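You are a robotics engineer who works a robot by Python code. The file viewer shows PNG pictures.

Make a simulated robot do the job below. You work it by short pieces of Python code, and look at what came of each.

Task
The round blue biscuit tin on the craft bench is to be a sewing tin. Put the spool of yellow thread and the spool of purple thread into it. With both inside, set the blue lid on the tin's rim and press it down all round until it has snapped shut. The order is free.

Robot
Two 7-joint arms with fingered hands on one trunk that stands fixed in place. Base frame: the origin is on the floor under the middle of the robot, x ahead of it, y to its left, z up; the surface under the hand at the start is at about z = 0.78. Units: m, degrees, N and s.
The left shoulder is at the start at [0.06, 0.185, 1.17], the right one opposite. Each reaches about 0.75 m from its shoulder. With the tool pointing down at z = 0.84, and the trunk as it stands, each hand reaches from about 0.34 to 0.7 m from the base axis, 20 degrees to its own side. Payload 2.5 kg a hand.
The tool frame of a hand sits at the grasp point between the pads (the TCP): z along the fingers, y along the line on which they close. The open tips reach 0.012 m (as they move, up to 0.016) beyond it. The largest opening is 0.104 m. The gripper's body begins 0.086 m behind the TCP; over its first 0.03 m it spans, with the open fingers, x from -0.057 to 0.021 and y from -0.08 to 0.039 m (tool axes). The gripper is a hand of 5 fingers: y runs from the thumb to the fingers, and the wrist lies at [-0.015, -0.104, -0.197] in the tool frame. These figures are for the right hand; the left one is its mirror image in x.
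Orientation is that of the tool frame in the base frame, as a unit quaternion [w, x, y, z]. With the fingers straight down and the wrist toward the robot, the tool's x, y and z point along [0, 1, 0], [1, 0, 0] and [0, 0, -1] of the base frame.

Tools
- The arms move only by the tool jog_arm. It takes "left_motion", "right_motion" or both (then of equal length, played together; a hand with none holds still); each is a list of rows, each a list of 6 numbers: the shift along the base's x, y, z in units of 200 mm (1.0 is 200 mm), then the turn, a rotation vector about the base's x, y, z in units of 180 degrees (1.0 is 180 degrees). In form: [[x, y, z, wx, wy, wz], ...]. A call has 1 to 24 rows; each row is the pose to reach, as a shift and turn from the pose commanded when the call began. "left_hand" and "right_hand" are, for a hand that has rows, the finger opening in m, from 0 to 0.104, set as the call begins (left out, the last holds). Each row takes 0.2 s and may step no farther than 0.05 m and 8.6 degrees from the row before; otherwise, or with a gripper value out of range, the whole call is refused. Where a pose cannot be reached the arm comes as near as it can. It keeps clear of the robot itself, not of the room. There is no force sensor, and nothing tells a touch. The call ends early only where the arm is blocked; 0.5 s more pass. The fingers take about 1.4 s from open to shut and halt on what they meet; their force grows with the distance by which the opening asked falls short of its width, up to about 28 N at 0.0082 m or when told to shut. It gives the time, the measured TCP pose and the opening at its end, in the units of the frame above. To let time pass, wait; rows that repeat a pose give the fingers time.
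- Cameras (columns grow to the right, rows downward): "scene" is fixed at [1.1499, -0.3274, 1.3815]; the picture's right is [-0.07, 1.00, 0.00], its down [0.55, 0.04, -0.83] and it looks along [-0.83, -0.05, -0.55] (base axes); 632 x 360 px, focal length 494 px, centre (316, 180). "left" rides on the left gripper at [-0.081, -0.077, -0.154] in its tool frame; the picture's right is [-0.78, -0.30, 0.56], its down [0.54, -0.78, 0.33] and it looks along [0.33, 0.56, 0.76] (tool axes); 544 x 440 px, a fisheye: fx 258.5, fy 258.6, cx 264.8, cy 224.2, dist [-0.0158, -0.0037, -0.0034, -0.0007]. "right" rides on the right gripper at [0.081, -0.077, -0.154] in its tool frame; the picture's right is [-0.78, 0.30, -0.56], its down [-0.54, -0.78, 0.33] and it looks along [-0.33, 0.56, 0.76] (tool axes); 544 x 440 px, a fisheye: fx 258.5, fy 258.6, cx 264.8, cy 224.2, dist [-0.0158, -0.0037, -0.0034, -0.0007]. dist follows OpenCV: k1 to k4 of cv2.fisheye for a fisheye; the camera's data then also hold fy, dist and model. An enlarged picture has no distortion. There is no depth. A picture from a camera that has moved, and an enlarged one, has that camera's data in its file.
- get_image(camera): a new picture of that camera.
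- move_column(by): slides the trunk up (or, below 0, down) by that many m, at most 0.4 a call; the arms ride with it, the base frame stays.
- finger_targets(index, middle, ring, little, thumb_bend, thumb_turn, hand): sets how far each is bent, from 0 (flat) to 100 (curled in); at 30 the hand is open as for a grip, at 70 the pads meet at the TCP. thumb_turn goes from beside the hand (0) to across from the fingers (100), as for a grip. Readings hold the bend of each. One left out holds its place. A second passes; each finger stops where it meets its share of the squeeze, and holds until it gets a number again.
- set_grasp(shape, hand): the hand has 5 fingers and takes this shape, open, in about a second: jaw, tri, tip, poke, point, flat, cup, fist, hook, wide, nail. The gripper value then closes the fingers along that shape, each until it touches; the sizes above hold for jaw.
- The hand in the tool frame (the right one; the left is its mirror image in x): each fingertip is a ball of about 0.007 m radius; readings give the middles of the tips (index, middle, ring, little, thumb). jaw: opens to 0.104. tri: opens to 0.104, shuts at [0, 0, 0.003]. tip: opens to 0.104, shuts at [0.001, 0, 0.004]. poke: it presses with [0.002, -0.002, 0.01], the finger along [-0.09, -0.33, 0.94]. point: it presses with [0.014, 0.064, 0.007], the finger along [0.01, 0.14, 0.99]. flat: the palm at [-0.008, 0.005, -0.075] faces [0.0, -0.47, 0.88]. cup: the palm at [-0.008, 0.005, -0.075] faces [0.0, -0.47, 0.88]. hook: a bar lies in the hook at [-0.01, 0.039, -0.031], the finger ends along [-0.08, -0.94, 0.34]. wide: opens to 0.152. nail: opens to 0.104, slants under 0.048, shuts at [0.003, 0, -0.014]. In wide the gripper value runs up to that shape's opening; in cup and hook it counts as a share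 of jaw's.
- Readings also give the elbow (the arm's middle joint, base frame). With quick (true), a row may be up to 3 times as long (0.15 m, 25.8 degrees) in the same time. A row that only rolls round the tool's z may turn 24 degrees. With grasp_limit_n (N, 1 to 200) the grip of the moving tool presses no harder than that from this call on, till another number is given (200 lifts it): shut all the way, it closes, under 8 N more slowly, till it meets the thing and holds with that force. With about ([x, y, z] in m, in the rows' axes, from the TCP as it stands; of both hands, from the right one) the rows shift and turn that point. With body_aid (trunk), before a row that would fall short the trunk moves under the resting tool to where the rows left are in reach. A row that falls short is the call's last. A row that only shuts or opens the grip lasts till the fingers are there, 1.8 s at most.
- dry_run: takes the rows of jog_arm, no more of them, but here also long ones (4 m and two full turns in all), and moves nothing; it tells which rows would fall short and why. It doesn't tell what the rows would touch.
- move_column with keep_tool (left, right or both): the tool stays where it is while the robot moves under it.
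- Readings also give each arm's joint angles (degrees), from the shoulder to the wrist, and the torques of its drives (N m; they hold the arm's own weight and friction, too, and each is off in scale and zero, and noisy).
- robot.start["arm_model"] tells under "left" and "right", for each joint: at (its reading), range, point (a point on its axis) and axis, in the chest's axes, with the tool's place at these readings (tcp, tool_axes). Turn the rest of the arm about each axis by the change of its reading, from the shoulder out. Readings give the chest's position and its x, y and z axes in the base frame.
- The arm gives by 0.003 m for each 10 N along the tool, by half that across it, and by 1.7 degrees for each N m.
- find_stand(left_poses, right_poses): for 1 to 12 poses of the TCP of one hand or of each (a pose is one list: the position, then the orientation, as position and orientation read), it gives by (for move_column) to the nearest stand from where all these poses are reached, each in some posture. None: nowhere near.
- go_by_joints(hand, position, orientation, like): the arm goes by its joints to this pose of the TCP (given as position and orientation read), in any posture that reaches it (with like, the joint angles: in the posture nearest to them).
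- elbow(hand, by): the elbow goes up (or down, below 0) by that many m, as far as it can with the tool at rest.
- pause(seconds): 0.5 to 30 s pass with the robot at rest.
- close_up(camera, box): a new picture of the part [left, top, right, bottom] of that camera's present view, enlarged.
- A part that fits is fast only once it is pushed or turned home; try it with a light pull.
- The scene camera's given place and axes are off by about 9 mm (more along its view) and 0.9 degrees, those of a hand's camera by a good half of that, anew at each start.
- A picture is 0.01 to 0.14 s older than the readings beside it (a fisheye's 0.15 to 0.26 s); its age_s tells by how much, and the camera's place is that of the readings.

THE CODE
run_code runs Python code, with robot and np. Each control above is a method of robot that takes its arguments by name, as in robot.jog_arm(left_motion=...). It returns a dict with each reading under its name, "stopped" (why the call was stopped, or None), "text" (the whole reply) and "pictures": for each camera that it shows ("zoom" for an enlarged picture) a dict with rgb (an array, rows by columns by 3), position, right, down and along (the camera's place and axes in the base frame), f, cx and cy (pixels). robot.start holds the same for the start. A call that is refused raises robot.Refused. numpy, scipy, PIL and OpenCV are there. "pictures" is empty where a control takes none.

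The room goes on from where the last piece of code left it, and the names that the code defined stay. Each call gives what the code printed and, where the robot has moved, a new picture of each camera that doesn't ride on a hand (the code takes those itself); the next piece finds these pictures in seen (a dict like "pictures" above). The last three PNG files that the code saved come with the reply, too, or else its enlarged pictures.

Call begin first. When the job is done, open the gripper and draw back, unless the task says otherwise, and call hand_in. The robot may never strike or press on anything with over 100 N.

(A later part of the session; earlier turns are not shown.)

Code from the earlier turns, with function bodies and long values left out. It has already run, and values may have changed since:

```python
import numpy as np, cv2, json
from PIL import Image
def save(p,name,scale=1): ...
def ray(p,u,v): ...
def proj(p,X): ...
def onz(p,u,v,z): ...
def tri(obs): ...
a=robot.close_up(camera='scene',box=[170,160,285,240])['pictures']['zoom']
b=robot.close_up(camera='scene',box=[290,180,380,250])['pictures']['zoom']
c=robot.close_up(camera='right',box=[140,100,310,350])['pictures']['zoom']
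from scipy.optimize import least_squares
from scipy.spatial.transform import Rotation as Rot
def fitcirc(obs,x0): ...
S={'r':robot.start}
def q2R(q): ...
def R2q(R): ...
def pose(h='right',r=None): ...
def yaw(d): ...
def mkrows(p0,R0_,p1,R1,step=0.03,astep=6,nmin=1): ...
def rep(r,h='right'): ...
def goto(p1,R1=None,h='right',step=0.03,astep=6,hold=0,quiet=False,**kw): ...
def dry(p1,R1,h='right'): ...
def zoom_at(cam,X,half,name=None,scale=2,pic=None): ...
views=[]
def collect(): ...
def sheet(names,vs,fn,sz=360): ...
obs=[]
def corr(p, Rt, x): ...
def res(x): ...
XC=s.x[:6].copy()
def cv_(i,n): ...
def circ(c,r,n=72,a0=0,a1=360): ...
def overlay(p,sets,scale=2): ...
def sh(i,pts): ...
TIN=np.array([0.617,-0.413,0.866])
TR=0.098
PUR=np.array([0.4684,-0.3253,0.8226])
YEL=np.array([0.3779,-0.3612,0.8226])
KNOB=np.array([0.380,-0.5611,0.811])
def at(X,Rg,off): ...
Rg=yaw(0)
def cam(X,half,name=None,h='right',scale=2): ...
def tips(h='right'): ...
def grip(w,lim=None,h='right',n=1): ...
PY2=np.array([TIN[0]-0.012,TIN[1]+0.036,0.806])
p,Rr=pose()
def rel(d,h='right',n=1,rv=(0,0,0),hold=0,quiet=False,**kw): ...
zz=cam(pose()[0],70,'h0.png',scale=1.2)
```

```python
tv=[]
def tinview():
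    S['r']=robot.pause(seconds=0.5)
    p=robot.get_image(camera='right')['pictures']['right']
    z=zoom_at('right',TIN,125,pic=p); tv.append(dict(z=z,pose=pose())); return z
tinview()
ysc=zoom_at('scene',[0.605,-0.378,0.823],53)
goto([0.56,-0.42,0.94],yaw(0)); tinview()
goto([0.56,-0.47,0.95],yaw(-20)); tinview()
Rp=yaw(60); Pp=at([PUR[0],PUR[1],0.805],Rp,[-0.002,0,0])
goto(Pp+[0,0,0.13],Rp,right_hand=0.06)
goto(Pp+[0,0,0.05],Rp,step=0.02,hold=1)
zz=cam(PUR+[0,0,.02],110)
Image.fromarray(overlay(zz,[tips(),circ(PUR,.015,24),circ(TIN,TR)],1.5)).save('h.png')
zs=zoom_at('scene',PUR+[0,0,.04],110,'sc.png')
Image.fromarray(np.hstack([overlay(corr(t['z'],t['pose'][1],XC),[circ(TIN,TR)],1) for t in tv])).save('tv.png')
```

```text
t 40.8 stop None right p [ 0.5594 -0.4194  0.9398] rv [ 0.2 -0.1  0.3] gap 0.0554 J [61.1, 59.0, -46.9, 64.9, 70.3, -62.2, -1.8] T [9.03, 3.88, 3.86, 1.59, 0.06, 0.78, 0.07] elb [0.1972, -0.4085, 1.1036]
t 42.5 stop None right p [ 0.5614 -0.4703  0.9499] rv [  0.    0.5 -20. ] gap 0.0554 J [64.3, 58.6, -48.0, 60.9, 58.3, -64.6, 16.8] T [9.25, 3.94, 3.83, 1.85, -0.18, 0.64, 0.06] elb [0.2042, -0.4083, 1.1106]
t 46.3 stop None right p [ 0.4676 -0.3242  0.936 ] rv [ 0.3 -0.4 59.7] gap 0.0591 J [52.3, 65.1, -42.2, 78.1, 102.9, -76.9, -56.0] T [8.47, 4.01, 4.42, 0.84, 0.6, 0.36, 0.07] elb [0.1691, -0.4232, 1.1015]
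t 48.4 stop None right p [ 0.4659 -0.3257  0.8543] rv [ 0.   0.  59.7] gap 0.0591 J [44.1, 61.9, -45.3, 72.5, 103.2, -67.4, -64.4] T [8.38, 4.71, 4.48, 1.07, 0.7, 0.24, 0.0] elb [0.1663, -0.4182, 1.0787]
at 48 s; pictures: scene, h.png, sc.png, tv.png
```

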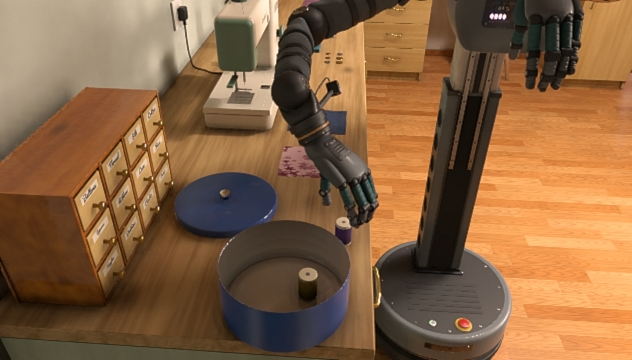

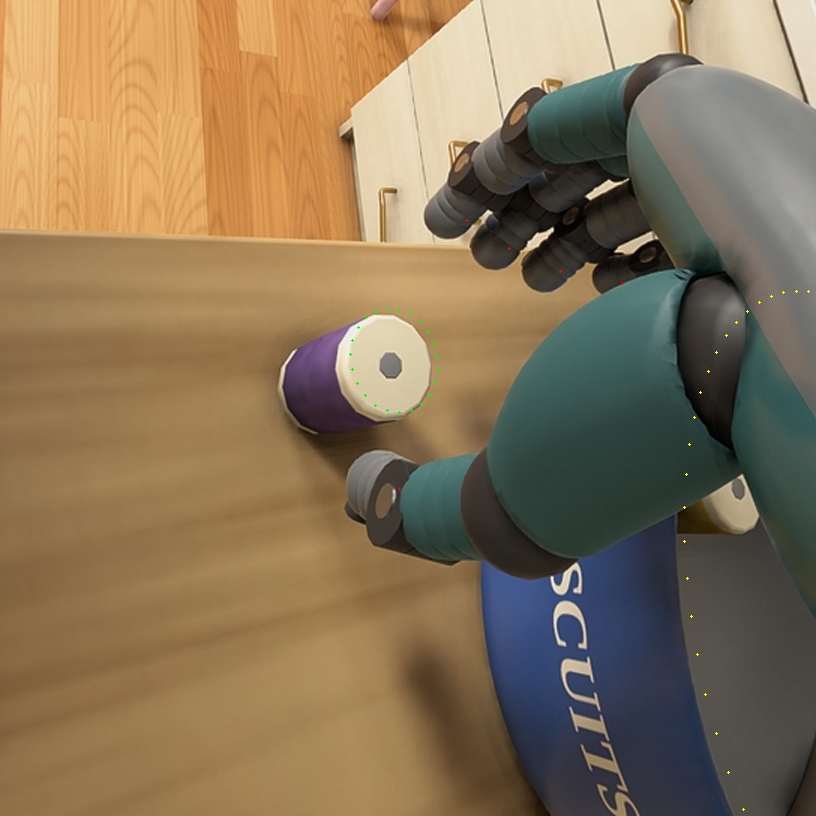

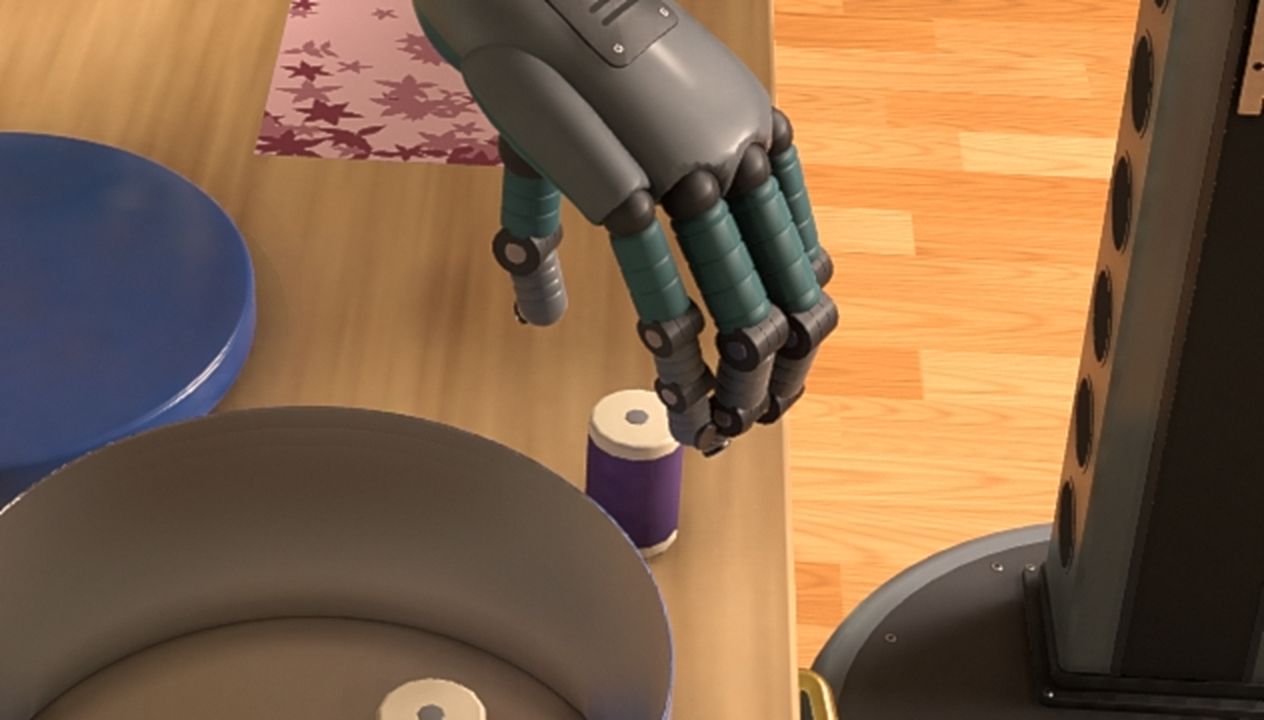

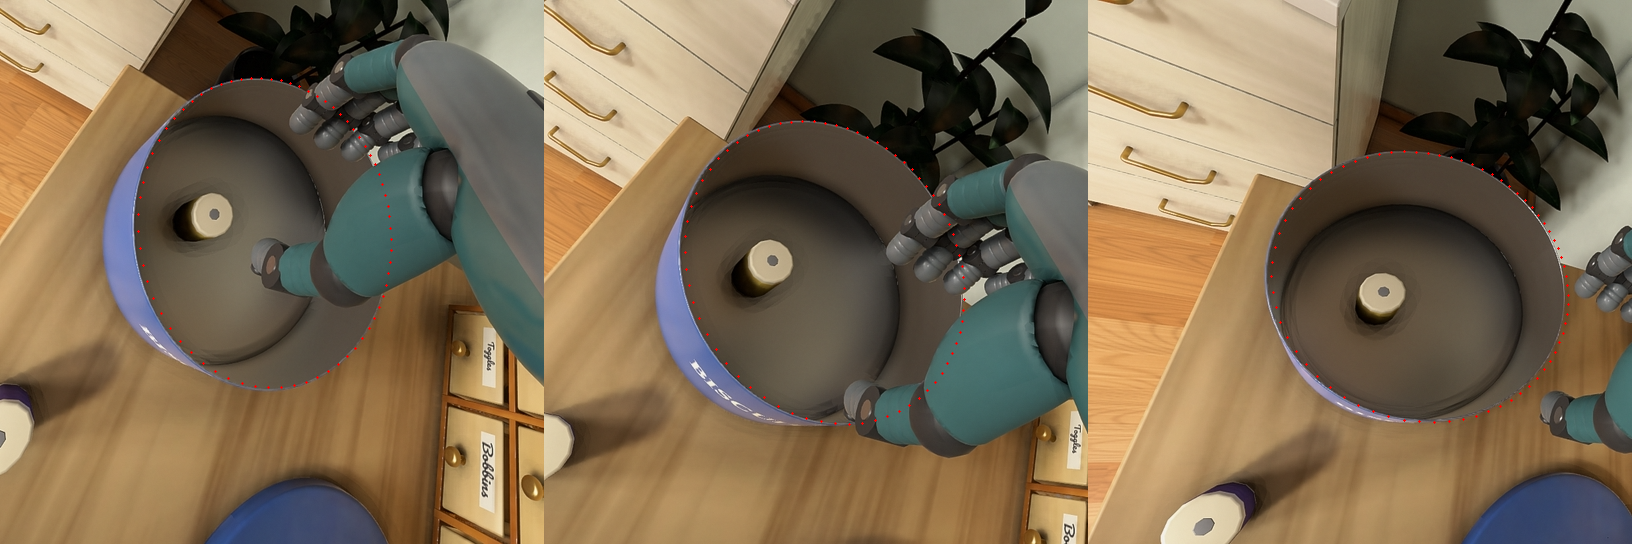

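```python
extra=[('purple',zz,pose(),391/1.5,365/1.5,XC.copy())]
print(onz(zz,391/1.5,365/1.5,0.8226))
p=pose()[0]; tgt=np.array([0.4668,-0.3245,0.804])
rel(tgt-p,n=4,hold=1)
grip(0.0,8); S['r']=robot.pause(seconds=0.7); rep(S['r'])
zp=pose()[0][2]
zz=cam(PUR,70,'h0.png',scale=1.2)
rel([0,0,0.04],n=4)
rel([0,0,0.085],n=3)
zz=cam(pose()[0],70,'h1.png',scale=1.2)
```

```text
[ 0.46636155 -0.32683281  0.8226    ]
t 49.6 stop None right p [ 0.4664 -0.325   0.8055] rv [ 0.   0.  59.7] gap 0.0591 J [40.4, 57.1, -45.5, 65.9, 102.6, -63.7, -70.6] T [7.69, 5.57, 4.02, 1.72, 0.65, 0.3, 0.05] elb [0.1709, -0.4057, 1.0574]
t 51.5 stop None right p [ 0.4665 -0.3253  0.8057] rv [ 0.   0.  59.7] gap 0.0227 J [40.4, 57.1, -45.5, 65.8, 102.6, -63.7, -70.6] T [8.3, 4.81, 3.74, 1.17, 0.57, 0.24, -0.03] elb [0.1729, -0.4052, 1.0558]
[[0.0057, 0.0177, 0.004], [-0.0106, 0.0189, 0.0036], [-0.0274, 0.0123, 0.0005], [-0.0431, 0.0141, -0.0124], [-0.0006, -0.0214, 0.0031]] [62.0, 61.0, 66.0, 66.0, 60.0, 100.0]
t 52.2 stop None right p [ 0.4667 -0.3249  0.8057] rv [ 0.   0.  59.7] gap 0.0211 J [40.4, 57.0, -45.5, 65.8, 102.6, -63.7, -70.6] T [7.6, 5.27, 3.87, 1.39, 0.56, 0.2, 0.01] elb [0.1729, -0.4052, 1.0558]
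t 53.5 stop None right p [ 0.4669 -0.3231  0.8455] rv [ 0.   0.  59.7] gap 0.0212 J [42.9, 60.5, -44.4, 71.4, 102.2, -67.1, -65.2] T [8.38, 5.31, 4.28, 1.11, 0.63, 0.21, 0.03] elb [0.1672, -0.4153, 1.07]
t 54.5 stop None right p [ 0.4668 -0.3236  0.9301] rv [-0.1  0.1 59.7] gap 0.0211 J [52.6, 65.1, -44.1, 77.7, 103.2, -75.7, -56.5] T [7.6, 4.95, 4.58, 1.38, 0.73, 0.47, 0.06] elb [0.1696, -0.425, 1.1043]
at 54 s; pictures: scene, h0.png, h1.png
```

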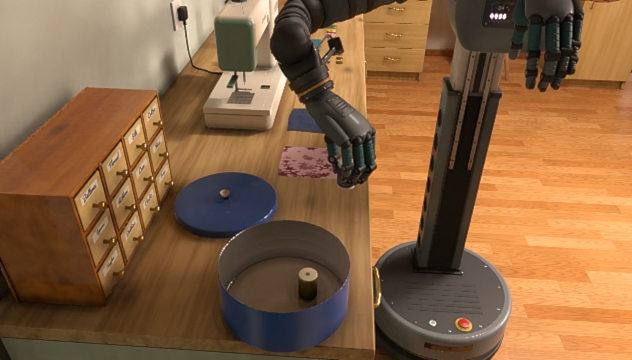

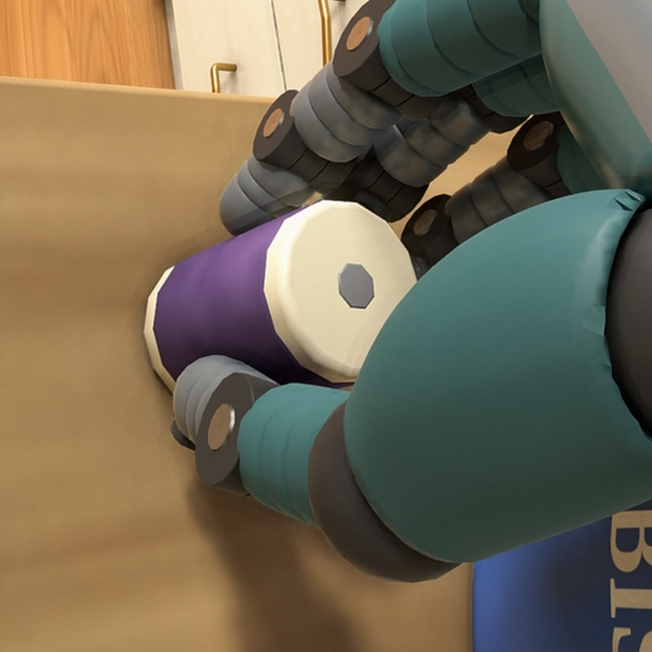

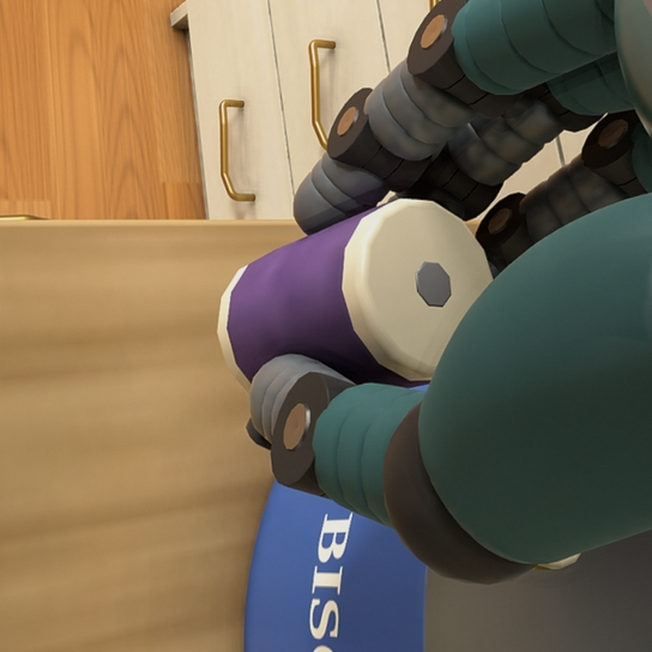

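```python
goto([0.603,-0.424,0.93],yaw(0),step=0.03,hold=1)
goto([0.603,-0.424,0.86],yaw(0),step=0.02)
goto([0.603,-0.424,0.815],yaw(0),step=0.012,hold=1)
zz=cam(pose()[0],100,'h.png',scale=1.2)
zs=zoom_at('scene',TIN+[0,0,.0],130,'sc.png')
```

```text
t 57.7 stop None right p [ 0.6031 -0.4234  0.9284] rv [0.  0.2 0.2] gap 0.0217 J [69.8, 46.9, -49.9, 42.5, 69.8, -59.5, -12.6] T [10.47, 2.99, 2.84, 2.05, 0.09, 0.72, 0.05] elb [0.2496, -0.3696, 1.113]
t 59.8 stop None right p [ 0.6026 -0.4252  0.8611] rv [0.  0.2 0.2] gap 0.0205 J [63.8, 42.2, -47.8, 33.4, 71.6, -50.9, -19.7] T [10.5, 2.64, 2.57, 1.84, 0.2, 0.77, -0.02] elb [0.2539, -0.3552, 1.0861]
t 61.3 stop None right p [ 0.6052 -0.4243  0.814 ] rv [ 0.2 -0.1 -0.3] gap 0.0213 J [64.8, 34.7, -48.2, 16.2, 78.6, -43.8, -32.6] T [11.3, 2.92, 1.39, 2.35, 0.24, 0.64, 0.07] elb [0.2738, -0.3267, 1.0795]
at 61 s; pictures: scene, h.png, sc.png
```

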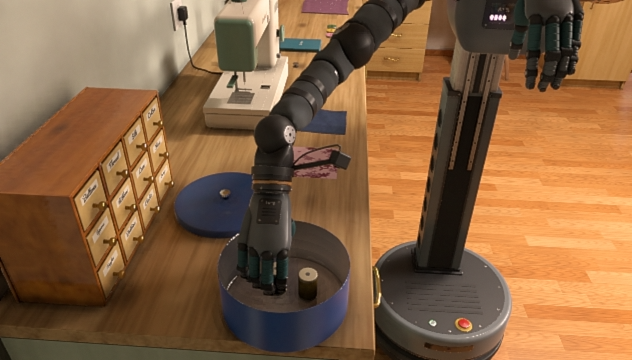

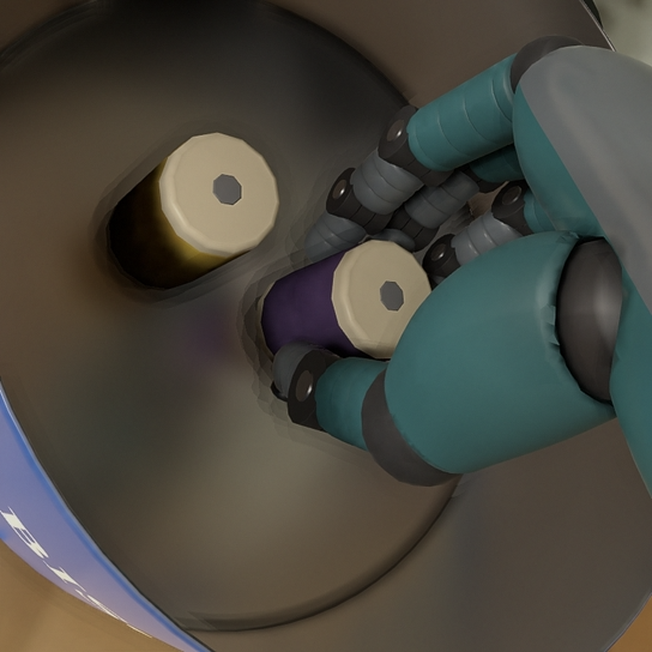

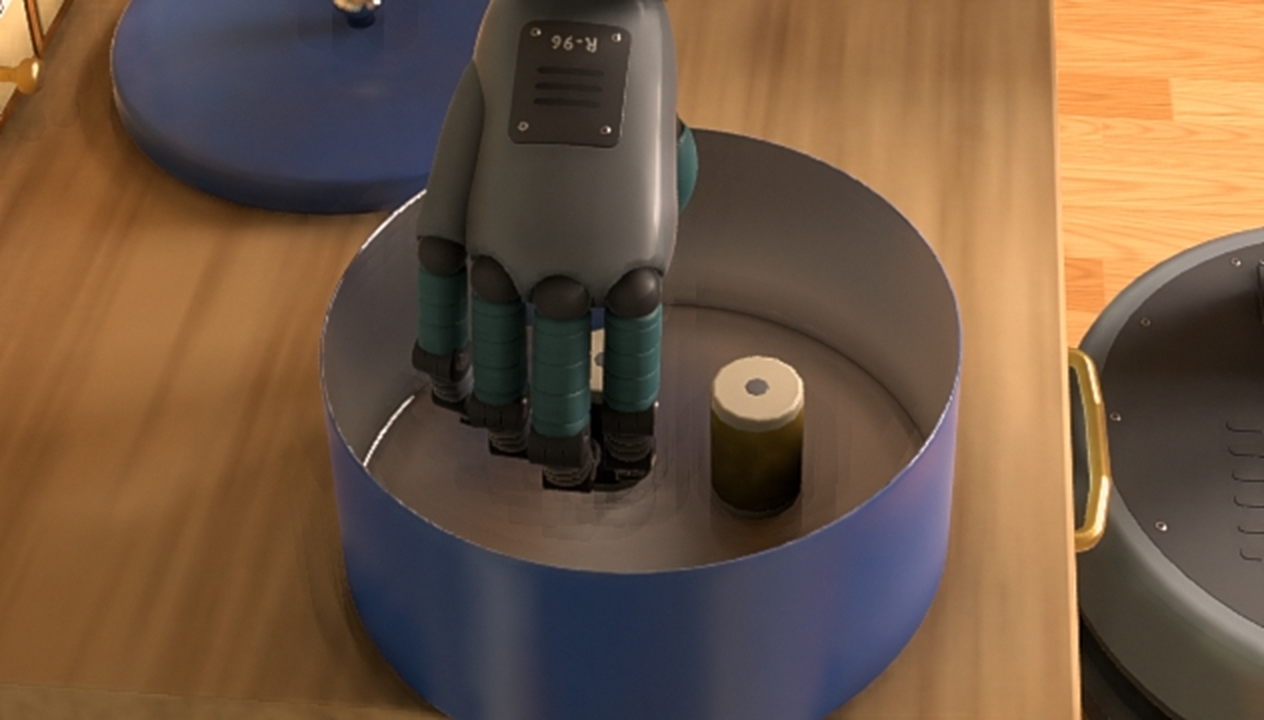

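```python
extra.append(('yellow2',zz,pose(),227.5/1.2,190/1.2,XC.copy()))
r=rel([-0.003,0.001,-0.007],n=3,hold=1)
if not r['stopped']:
    grip(0.04); grip(0.052)
    zz=cam(pose()[0],70,'h0.png',scale=1.2)
    rel([0,0,0.04],n=4)
    rel([0,0,0.10],n=4)
    zs=zoom_at('scene',TIN+[0,0,.0],130,'sc.png')
print(S['r']['trunk travel left (down, up)'],S['r']['chest position'])
```

```text
t 62.4 stop None right p [ 0.6014 -0.424   0.8083] rv [ 0.2 -0.2 -0.3] gap 0.0215 J [62.3, 36.5, -48.5, 20.8, 77.9, -43.4, -29.5] T [9.96, 2.57, 1.31, 1.24, 0.16, 0.32, -0.05] elb [0.268, -0.3339, 1.0758]
t 64.0 stop None right p [ 0.6004 -0.4244  0.8085] rv [ 0.2 -0.1 -0.3] gap 0.04 J [62.6, 36.0, -48.3, 19.7, 78.2, -43.3, -30.4] T [11.03, 3.4, 1.56, 2.02, 0.28, 0.63, 0.02] elb [0.2691, -0.331, 1.0706]
[[0.006, 0.027, 0.0036], [-0.011, 0.0271, 0.0035], [-0.0265, 0.027, 0.001], [-0.0429, 0.0287, -0.0119], [0.0, -0.0279, 0.0033]] [55.0, 55.0, 55.0, 55.0, 55.0, 100.0]
t 64.9 stop None right p [ 0.6003 -0.4245  0.8084] rv [ 0.2 -0.1 -0.3] gap 0.0511 J [62.6, 36.1, -48.3, 19.7, 78.2, -43.3, -30.4] T [11.09, 2.91, 1.55, 2.0, 0.29, 0.64, 0.02] elb [0.2691, -0.331, 1.0706]
[[0.0067, 0.0328, 0.0043], [-0.0108, 0.0332, 0.004], [-0.027, 0.0329, 0.001], [-0.0417, 0.0344, -0.0118], [0.0004, -0.0336, 0.0033]] [50.0, 50.0, 50.0, 50.0, 52.0, 100.0]
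t 66.0 stop None right p [ 0.5999 -0.4223  0.849 ] rv [ 0.2 -0.2 -0.3] gap 0.0509 J [61.9, 43.6, -50.3, 36.1, 73.4, -48.6, -17.4] T [10.53, 3.48, 2.63, 1.7, 0.23, 0.66, -0.02] elb [0.2452, -0.358, 1.0767]
t 67.3 stop None right p [ 0.6001 -0.4228  0.9475] rv [ 0.2 -0.1 -0.3] gap 0.0509 J [70.9, 49.0, -49.9, 46.8, 69.1, -62.1, -9.5] T [10.32, 2.03, 3.22, 1.91, 0.17, 0.75, 0.03] elb [0.2425, -0.3788, 1.1172]
[-0.721, 0.129] [0.0054, -0.0026, 1.1666]
at 67 s; pictures: scene, h0.png, sc.png
```

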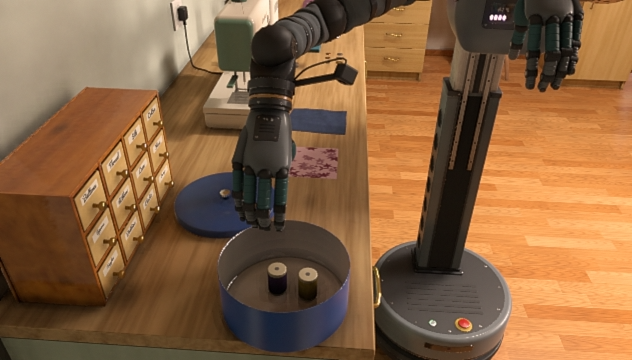

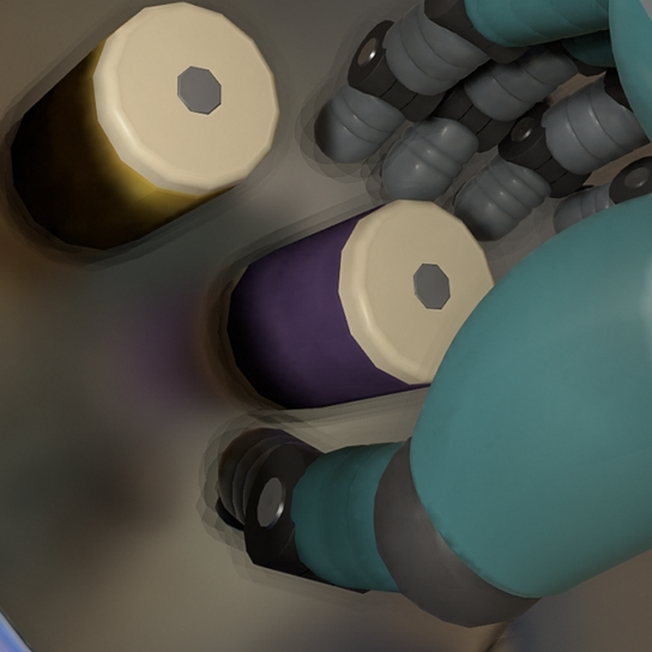

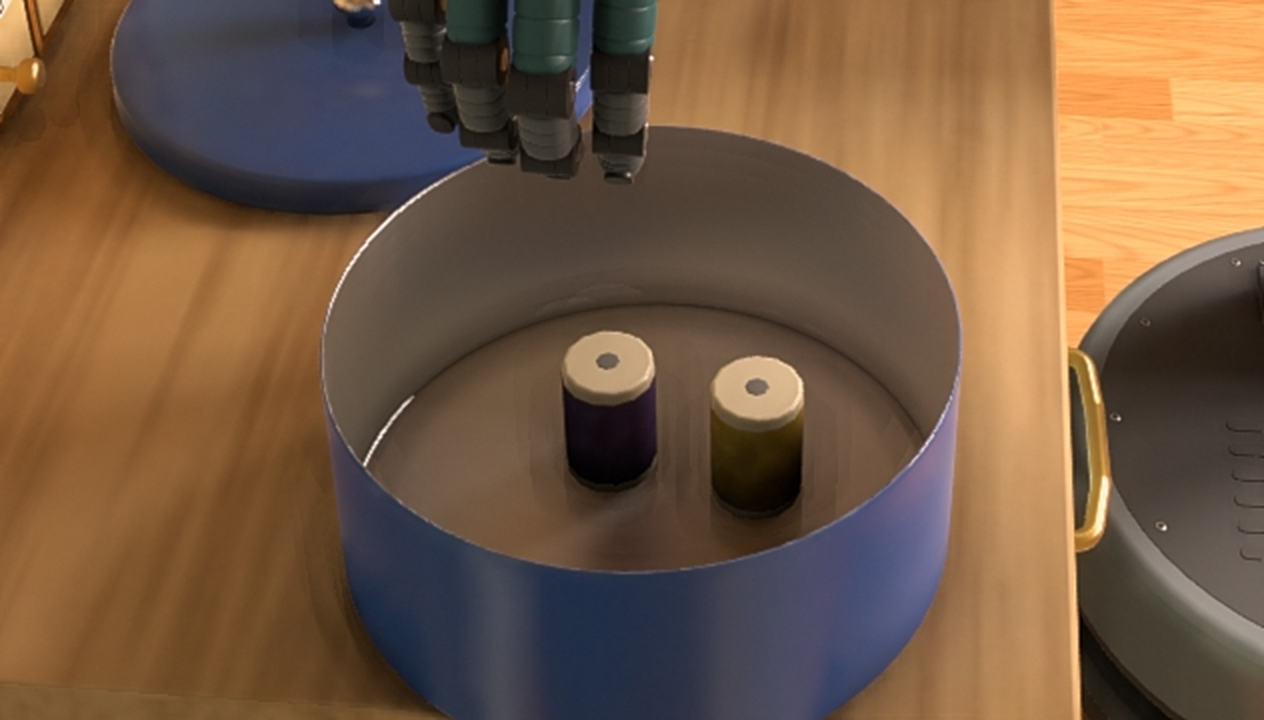

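```python
zs2=zs
goto([0.55,-0.45,0.95],yaw(-15)); tinview()
goto([0.50,-0.47,0.93],yaw(-15)); tinview()
tin_sc=robot.close_up(camera='scene',box=[175,205,435,353])['pictures']['zoom']; save(tin_sc,'sc.png',2)
lid_sc=robot.close_up(camera='scene',box=[160,165,292,240])['pictures']['zoom']
lv=[]
def lidview():
    S['r']=robot.pause(seconds=0.5)
    p=robot.get_image(camera='right')['pictures']['right']
    z=zoom_at('right',KNOB,125,pic=p); z2=zoom_at('right',KNOB,45,pic=p); lv.append(dict(z=z,k=z2,pose=pose())); return z
goto([0.34,-0.57,0.93],yaw(-15)); lidview()
goto([0.33,-0.59,0.88],yaw(-15)); lidview()
Image.fromarray(np.vstack([np.hstack([t['z']['rgb'] for t in tv[3:5]]),np.hstack([t['z']['rgb'] for t in lv]),np.hstack([t['k']['rgb'] for t in lv])])).save('tv.png')
```

```text
t 69.0 stop None right p [ 0.5494 -0.4503  0.9487] rv [ -0.3  -0.2 -14.6] gap 0.0509 J [63.0, 63.2, -51.8, 69.1, 63.1, -62.4, 17.2] T [8.94, 3.31, 4.31, 0.93, -0.08, 0.76, -0.03] elb [0.1844, -0.4184, 1.1154]
t 70.4 stop None right p [ 0.4992 -0.4692  0.9312] rv [  0.2   0.2 -15.3] gap 0.0509 J [53.1, 74.8, -50.6, 79.7, 68.5, -56.5, 20.2] T [7.76, 5.61, 4.55, 0.16, -0.22, 0.6, -0.04] elb [0.135, -0.4405, 1.126]
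t 73.3 stop None right p [ 0.3414 -0.57    0.9277] rv [  0.2   0.2 -14.7] gap 0.0509 J [45.4, 107.9, -69.0, 86.1, 113.0, -32.9, -12.6] T [2.44, 7.32, 4.85, -1.83, 0.04, 0.64, 0.04] elb [0.0178, -0.4493, 1.2134]
t 74.7 stop None right p [ 0.3297 -0.5899  0.8819] rv [  0.1  -0.2 -15.2] gap 0.0509 J [48.7, 103.7, -80.2, 79.4, 122.9, -26.4, -24.9] T [2.4, 8.11, 4.25, -1.34, 0.06, 0.74, 0.06] elb [0.0297, -0.4532, 1.1923]
at 75 s; pictures: scene, sc.png, tv.png
```

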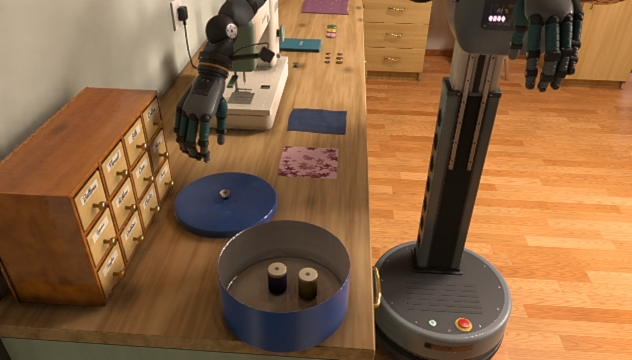

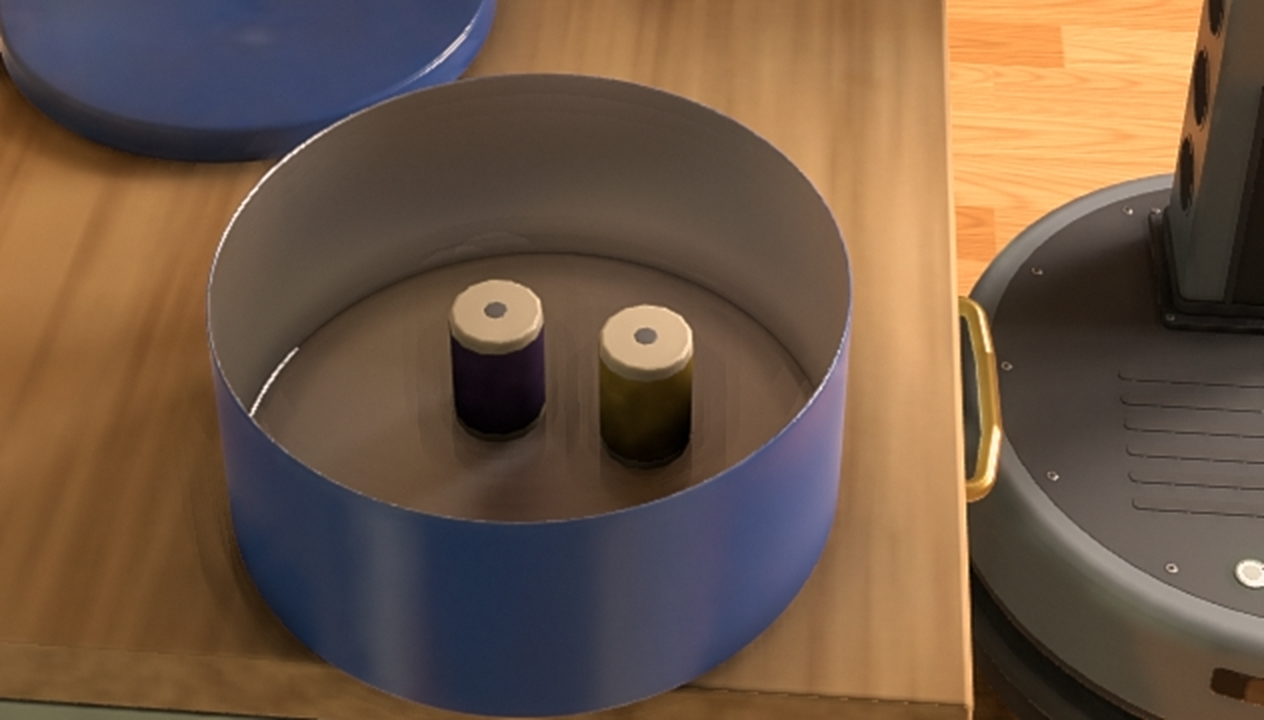

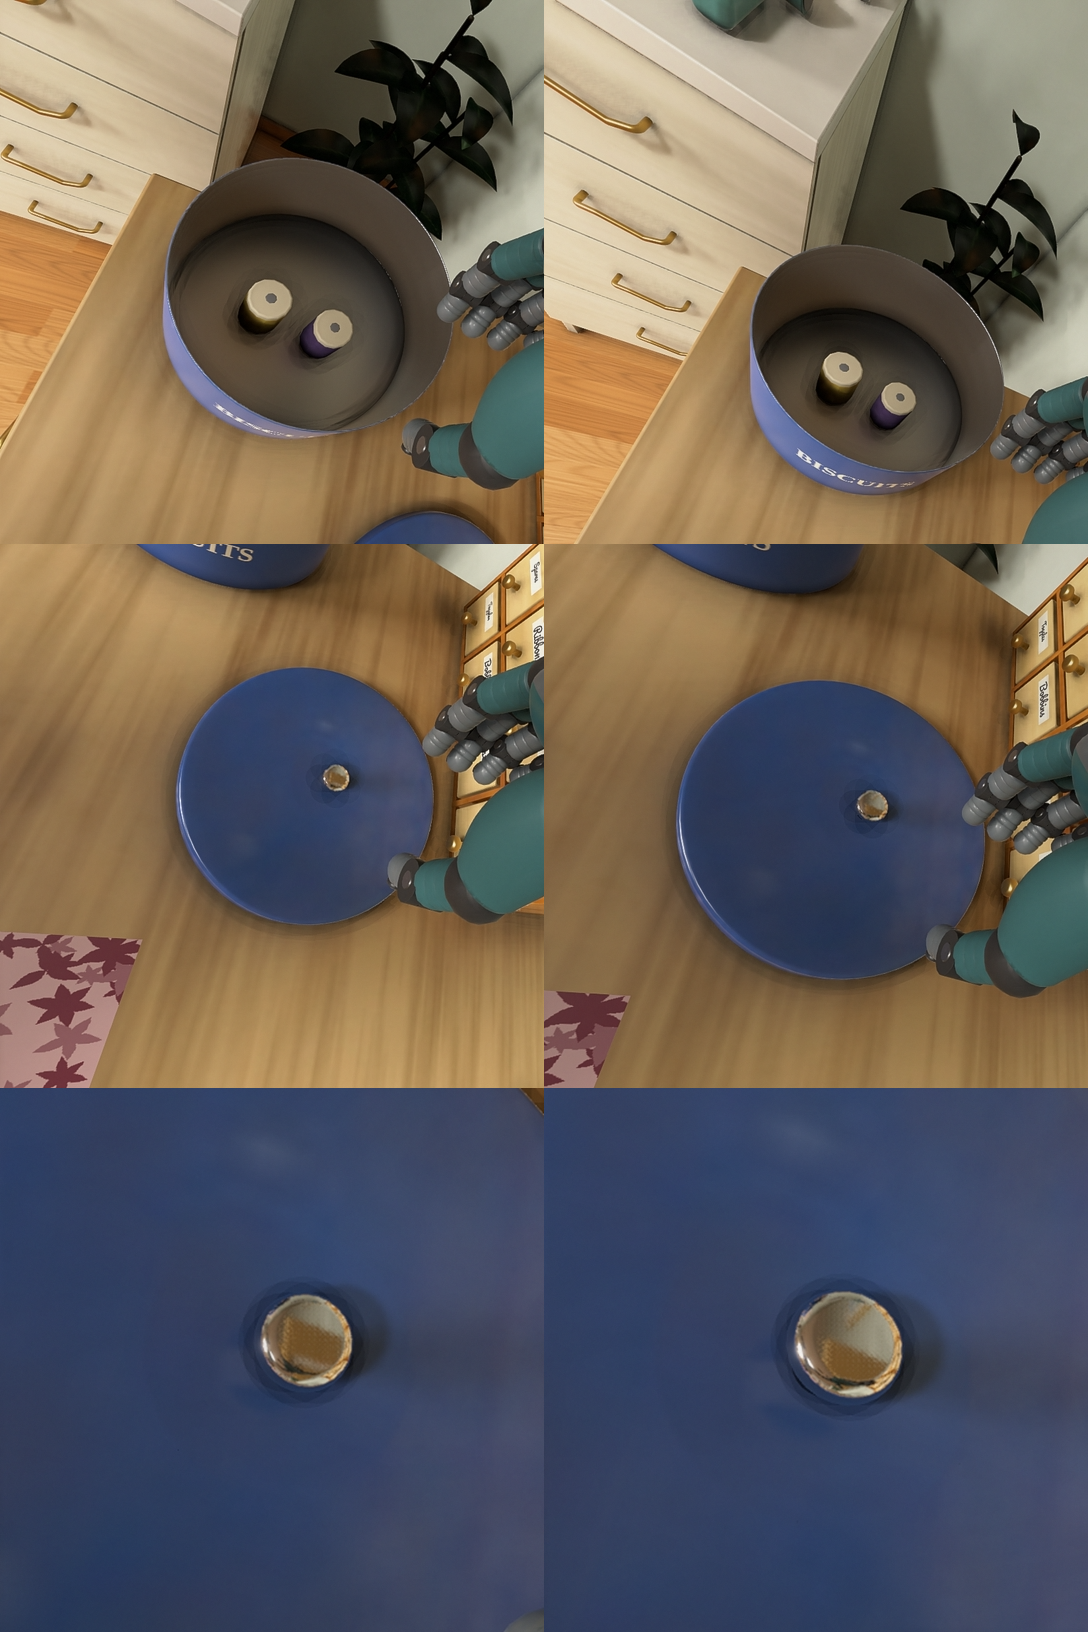

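```python
from scipy.ndimage import map_coordinates, gaussian_filter
# poses list
PO=[v['pose'] for v in views]+[t['pose'] for t in tv]+[t['pose'] for t in lv]+[e[2] for e in extra]
iT=len(views); iL=iT+len(tv); iE=iL+len(lv)
def uncorr(p,Rt,x):
    q=dict(p); dR=(Rt*Rot.from_rotvec(x[3:6])*Rt.inv()).inv()
    q['position']=p['position']-Rt.apply(x[:3])
    for a_ in('right','down','along'): q[a_]=dR.apply(p[a_])
    return q
O=[(n,i,views[i][n],u+.5,v+.5) for n,i,u,v in obs]
for j,uv in enumerate([(214,214),(228.5,260.5),(295.5,292),(271.5,298.5),(300,368)]): O.append(('y2',iT+j,tv[j]['z'],uv[0]+.5,uv[1]+.5))
for j,uv in [(3,(334,327.5)),(4,(356,397.5))]: O.append(('p2',iT+j,tv[j]['z'],uv[0]+.5,uv[1]+.5))
for j,uv in enumerate([(129,65),(142,117),(168,174),(154,174),(197,267)]): O.append(('corner',iT+j,tv[j]['z'],uv[0]+.5,uv[1]+.5))
O+=[('cloth',iL,lv[0]['z'],141.5,396),('cloth',iL+1,lv[1]['z'],85.5,452),('cloth',0,c,411/2,910/2),('corner',0,c,462/2,124/2)]
O+=[('knob',iL,lv[0]['k'],310,252),('knob',iL+1,lv[1]['k'],307,256)]
O+=[('purple',iE,uncorr(extra[0][1],extra[0][2][1],extra[0][5]),extra[0][3],extra[0][4]),('y2',iE+1,uncorr(extra[1][1],extra[1][2][1],extra[1][5]),extra[1][3],extra[1][4])]
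O+=[('purple',-1,b,723/2,432/2),('yellow',-1,b,546/2,120/2),('knob',-1,a,612/2,294/2),('cloth',-1,a,1079/2,144/2),('y2',-1,tin_sc,646/2,336.5/2),('p2',-1,tin_sc,495.5/2,310.5/2),('corner',-1,tin_sc,968/2,706/2)]
PN=['purple','yellow','knob','y2','p2','corner','cloth']
P0=np.array([PUR,YEL,KNOB,[.605,-.379,.824],[.6,-.425,.824],[.705,-.278,.78],[.27,-.478,.78]])
def scorr(p,x):
    q=dict(p); dR=Rot.from_rotvec(x[3:6]); q['position']=p['position']+x[:3]
    for a_ in('right','down','along'): q[a_]=dR.apply(p[a_])
    return q
def camx(x,i,p):
    if i<0: return scorr(p,x[6:12])
    q=corr(p,PO[i][1],x[:6]); e=x[NB+6*i:NB+6*i+6]; dR=Rot.from_rotvec(e[3:])
    q['position']=PO[i][0]+dR.apply(q['position']-PO[i][0])+e[:3]
    for a_ in('right','down','along'): q[a_]=dR.apply(q[a_])
    return q
NB=12+21+4
EDG=[]
def onzv(p,uv,z):
    d=((uv[:,0]-p['cx'])/p['f'])[:,None]*p['right']+((uv[:,1]-p['cy'])/p['f'])[:,None]*p['down']+p['along']
    return p['position']+d*((z-p['position'][2])/d[:,2])[:,None]
def resB(x):
    r=[]
    for n,i,p,u,v in O:
        q=camx(x,i,p); j=PN.index(n); sg=dict(knob=0.002,corner=0.003,cloth=0.0015).get(n,0.0008)*(0.4 if i<0 else 1)
        r+=list((proj(q,x[12+3*j:15+3*j])[0]-[u,v])/q['f']/sg)
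    T=x[33:37]
    for i,p,uv in EDG:
        q=camx(x,i,p); X=onzv(q,uv,T[2]); r+=list((np.hypot(*(X[:,:2]-T[:2]).T)-T[3])/0.001)
    r+=list(x[:3]/0.004)+list(x[3:6]/np.radians(.5))+list(x[6:9]/0.008)+list(x[9:12]/np.radians(.8))
    e=x[NB:].reshape(-1,6); r+=list((e[:,:3]/0.0005).ravel())+list((e[:,3:]/np.radians(.12)).ravel())
    r+=[(x[14]-x[17])/0.0003,(x[23]-x[26])/0.0003,(x[23]-x[14]-0.001)/0.001,(x[29]-x[32])/0.002]
    return np.array(r)
xB=np.r_[XC,np.zeros(6),P0.ravel(),TIN,TR,np.zeros(6*len(PO))]
def solveB():
    global xB
    s=least_squares(resB,xB,x_scale=0.001,loss='soft_l1',f_scale=2); xB=s.x
    print('cam',np.round(xB[:3],4),np.round(np.degrees(xB[3:6]),2),'scene',np.round(xB[6:9],4),np.round(np.degrees(xB[9:12]),2))
    print(dict(zip(PN,np.round(xB[12:33].reshape(-1,3),4).tolist())),'tin',np.round(xB[33:37],4),'rms',np.std(s.fun))
solveB()
def edges(q,C,r,w=6,n=60,a0=0,a1=354,thr=6):
    X=circ(C,r,n,a0,a1); X2=circ(C,r+0.001,n,a0,a1); Xt=circ(C,r,n,a0+.5,a1+.5)
    uv=proj(q,X); tg=proj(q,Xt)-uv; nr=np.stack([tg[:,1],-tg[:,0]],1); nr/=np.linalg.norm(nr,axis=1)[:,None]
    nr*=np.sign(((proj(q,X2)-uv)*nr).sum(1))[:,None]
    im=gaussian_filter(q['rgb'].astype(float),(0.7,0.7,0)); s=np.arange(-w,w+.01,.25); out=[]
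    H,W=im.shape[:2]
    for p_,n_ in zip(uv,nr):
        if not(w+1<p_[0]<W-w-1 and w+1<p_[1]<H-w-1): continue
        pts=p_+s[:,None]*n_-.5
        pr=np.stack([map_coordinates(im[...,ch],[pts[:,1],pts[:,0]],order=1) for ch in range(3)],1)
        g=np.linalg.norm(np.gradient(pr,axis=0),axis=1)*4; j=g.argmax()
        if g[j]>thr and 2<j<len(s)-3: out.append(p_+s[j]*n_)
    return np.array(out)
RIM=[(iT+j,tv[j]['z']) for j in (2,3,4)]+[(j,views[j]['tin']) for j in (1,2,4,5)]+[(-1,tin_sc)]
for w in (7,3):
    EDG=[(i,p,edges(camx(xB,i,p),xB[33:36],xB[36],w)) for i,p in RIM]; solveB()
Image.fromarray(overlay(camx(xB,-1,tin_sc),[circ(xB[33:36],xB[36]),circ([xB[33],xB[34],0.78],xB[36])],2)).save('o.png')
Image.fromarray(np.hstack([overlay(camx(xB,i,p),[circ(xB[33:36],xB[36])],1.5) for i,p in RIM[1:3]])).save('o2.png')
```

```text
cam [ 0.003  -0.0015 -0.0023] [0.53 0.02 0.45] scene [ 0.003  -0.0062 -0.0096] [ 0.56 -0.14  0.26]
{'purple': [0.4682, -0.3276, 0.8269], 'yellow': [0.3782, -0.3626, 0.8268], 'knob': [0.3793, -0.5603, 0.8138], 'y2': [0.6051, -0.3797, 0.8304], 'p2': [0.5974, -0.4282, 0.8304], 'corner': [0.6967, -0.2768, 0.78], 'cloth': [0.2649, -0.4749, 0.7823]} tin [ 0.6979 -0.4433  0.8419  0.0601] rms 0.6467838148496069
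cam [ 0.0033 -0.0014 -0.002 ] [ 0.62 -0.07  0.33] scene [-0.0069 -0.0015 -0.0072] [ 0.2  -0.56  0.36]
{'purple': [0.4673, -0.3275, 0.828], 'yellow': [0.3778, -0.3626, 0.8278], 'knob': [0.3792, -0.5594, 0.8153], 'y2': [0.6033, -0.3791, 0.8331], 'p2': [0.5959, -0.4271, 0.8333], 'corner': [0.6939, -0.2771, 0.7822], 'cloth': [0.2651, -0.4749, 0.783]} tin [ 0.6932 -0.4409  0.8462  0.0585] rms 2.9825445227525913
cam [ 0.0035 -0.0013 -0.0017] [ 0.6  -0.07  0.3 ] scene [ 0.0031 -0.0062 -0.0077] [ 0.59 -0.25  0.25]
{'purple': [0.4679, -0.3271, 0.8262], 'yellow': [0.378, -0.3624, 0.8261], 'knob': [0.3796, -0.5601, 0.8133], 'y2': [0.605, -0.3795, 0.8299], 'p2': [0.5975, -0.428, 0.83], 'corner': [0.6964, -0.2764, 0.779], 'cloth': [0.2649, -0.4749, 0.7815]} tin [ 0.6967 -0.4415  0.8429  0.0592] rms 1.0172085101992903
at 75 s; pictures: o.png, o2.png
```

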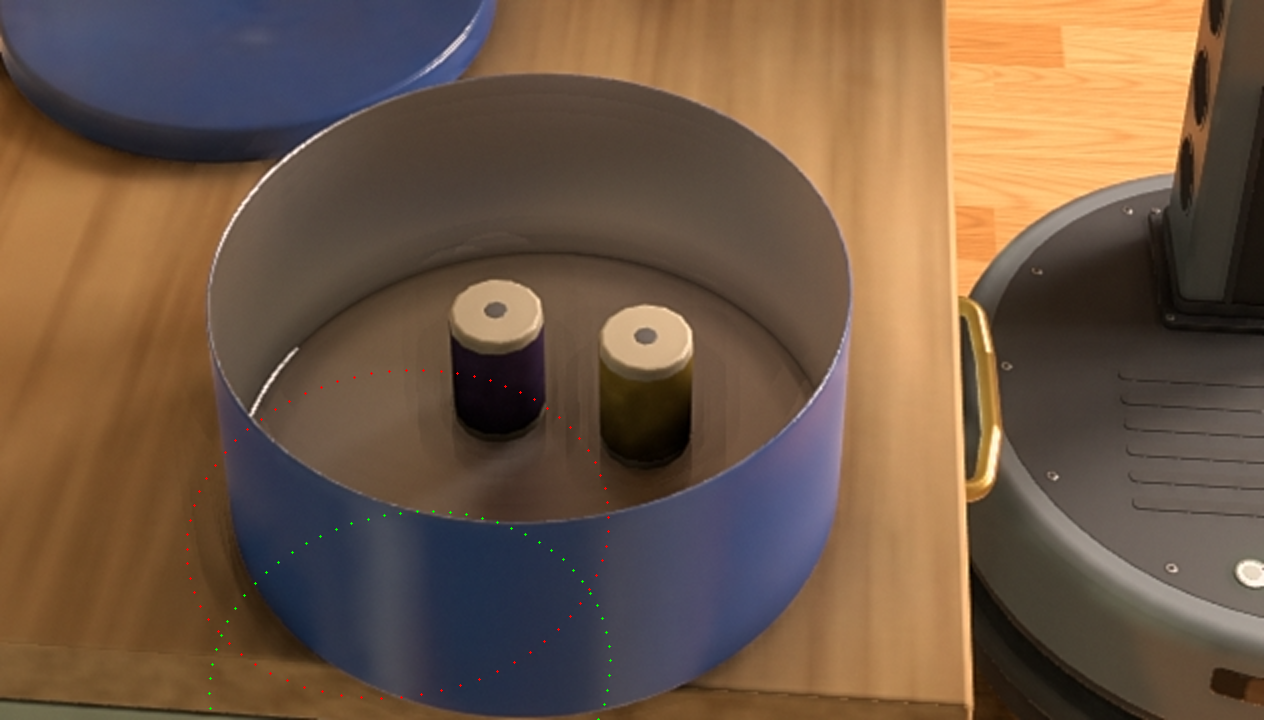

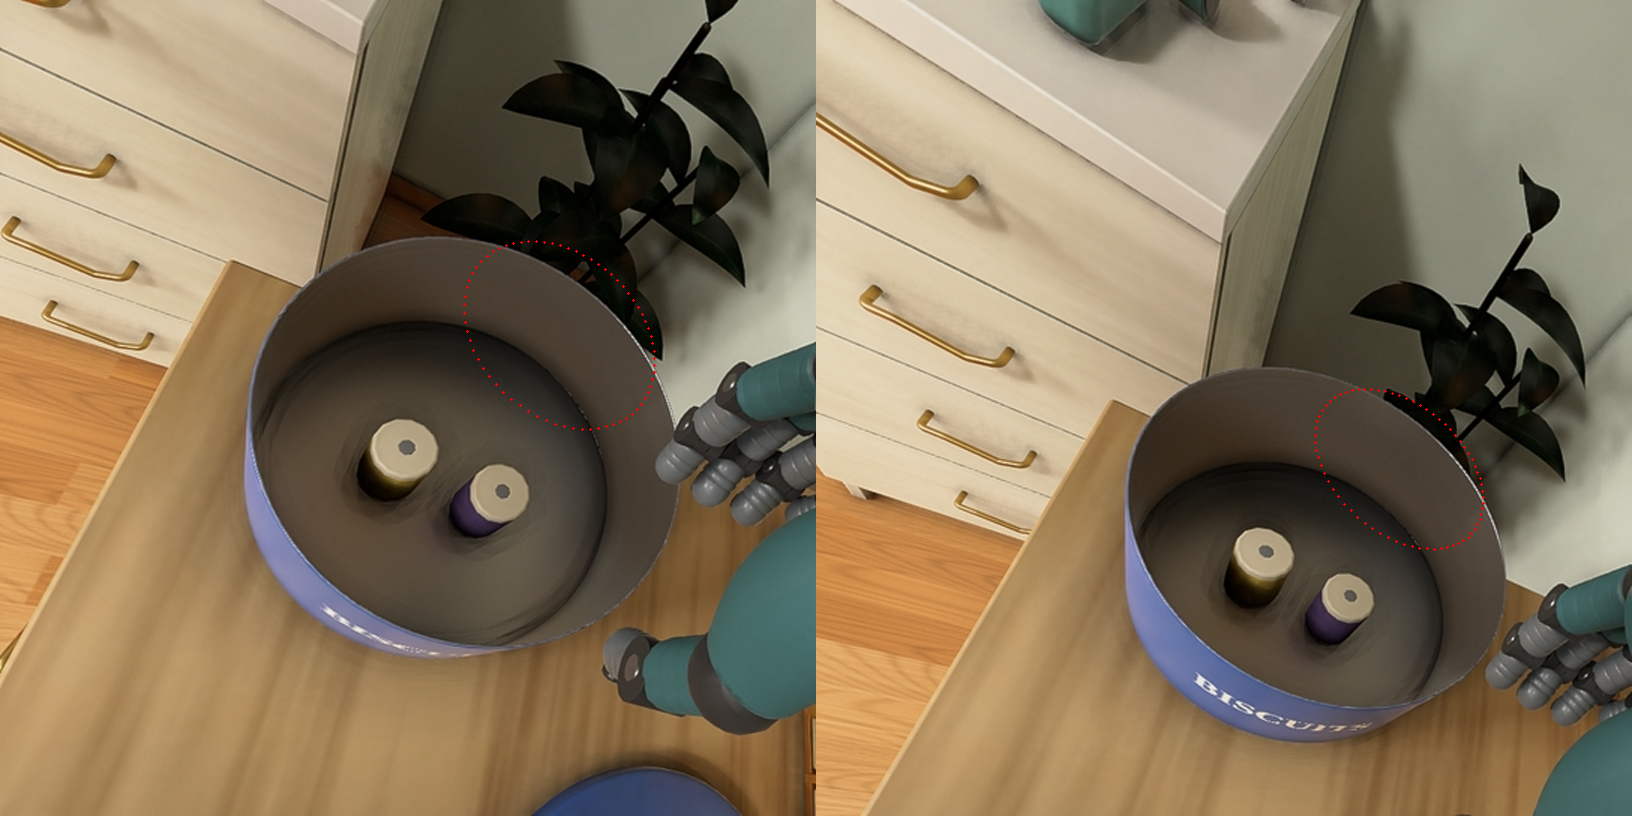

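```python
xB[33:37]=[0.613,-0.413,0.869,0.098]
for w in (8,4,2.5):
    EDG=[(i,p,edges(camx(xB,i,p),xB[33:36],xB[36],w)) for i,p in RIM]; solveB()
Image.fromarray(overlay(camx(xB,-1,tin_sc),[circ(xB[33:36],xB[36]),circ([xB[33],xB[34],0.78],xB[36])],2)).save('o.png')
Image.fromarray(np.hstack([overlay(camx(xB,i,p),[circ(xB[33:36],xB[36])],1.5) for i,p in RIM[1:3]])).save('o2.png')
K=xB[18:21]
Image.fromarray(overlay(camx(xB,-1,a),[circ([K[0],K[1],0.78],0.1),circ([K[0],K[1],0.797],0.1),circ(K,0.009,16),circ([K[0],K[1],0.799],0.005,12)],2)).save('o3.png')
```

```text
cam [ 0.0042 -0.0015 -0.0008] [ 0.59 -0.24  0.22] scene [-0.0003 -0.0055 -0.0049] [ 0.59 -0.54  0.31]
{'purple': [0.4675, -0.327, 0.8256], 'yellow': [0.3778, -0.3624, 0.8255], 'knob': [0.3796, -0.5601, 0.813], 'y2': [0.6044, -0.3794, 0.83], 'p2': [0.597, -0.4277, 0.8301], 'corner': [0.6954, -0.2765, 0.7784], 'cloth': [0.2649, -0.4751, 0.7802]} tin [ 0.6156 -0.4131  0.8661  0.097 ] rms 1.4855109612431006
cam [ 0.0038 -0.0012 -0.0014] [ 0.62 -0.15  0.29] scene [ 0.005  -0.007  -0.0066] [ 0.69 -0.26  0.26]
{'purple': [0.4679, -0.3271, 0.8256], 'yellow': [0.378, -0.3624, 0.8256], 'knob': [0.3796, -0.5604, 0.8128], 'y2': [0.6052, -0.3797, 0.8291], 'p2': [0.5977, -0.4283, 0.8291], 'corner': [0.6967, -0.2764, 0.7777], 'cloth': [0.2648, -0.4751, 0.7809]} tin [ 0.6173 -0.4137  0.8648  0.0974] rms 0.6920282874976496
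cam [ 0.0038 -0.0012 -0.0015] [ 0.62 -0.14  0.31] scene [ 0.0046 -0.0071 -0.0068] [ 0.69 -0.25  0.26]
{'purple': [0.4678, -0.3272, 0.8259], 'yellow': [0.378, -0.3625, 0.8259], 'knob': [0.3796, -0.5603, 0.8131], 'y2': [0.6051, -0.3797, 0.8293], 'p2': [0.5976, -0.4283, 0.8294], 'corner': [0.6965, -0.2765, 0.7781], 'cloth': [0.2648, -0.4751, 0.7812]} tin [ 0.6173 -0.4137  0.865   0.0973] rms 0.6361729265949447
at 75 s; pictures: o.png, o2.png, o3.png
```

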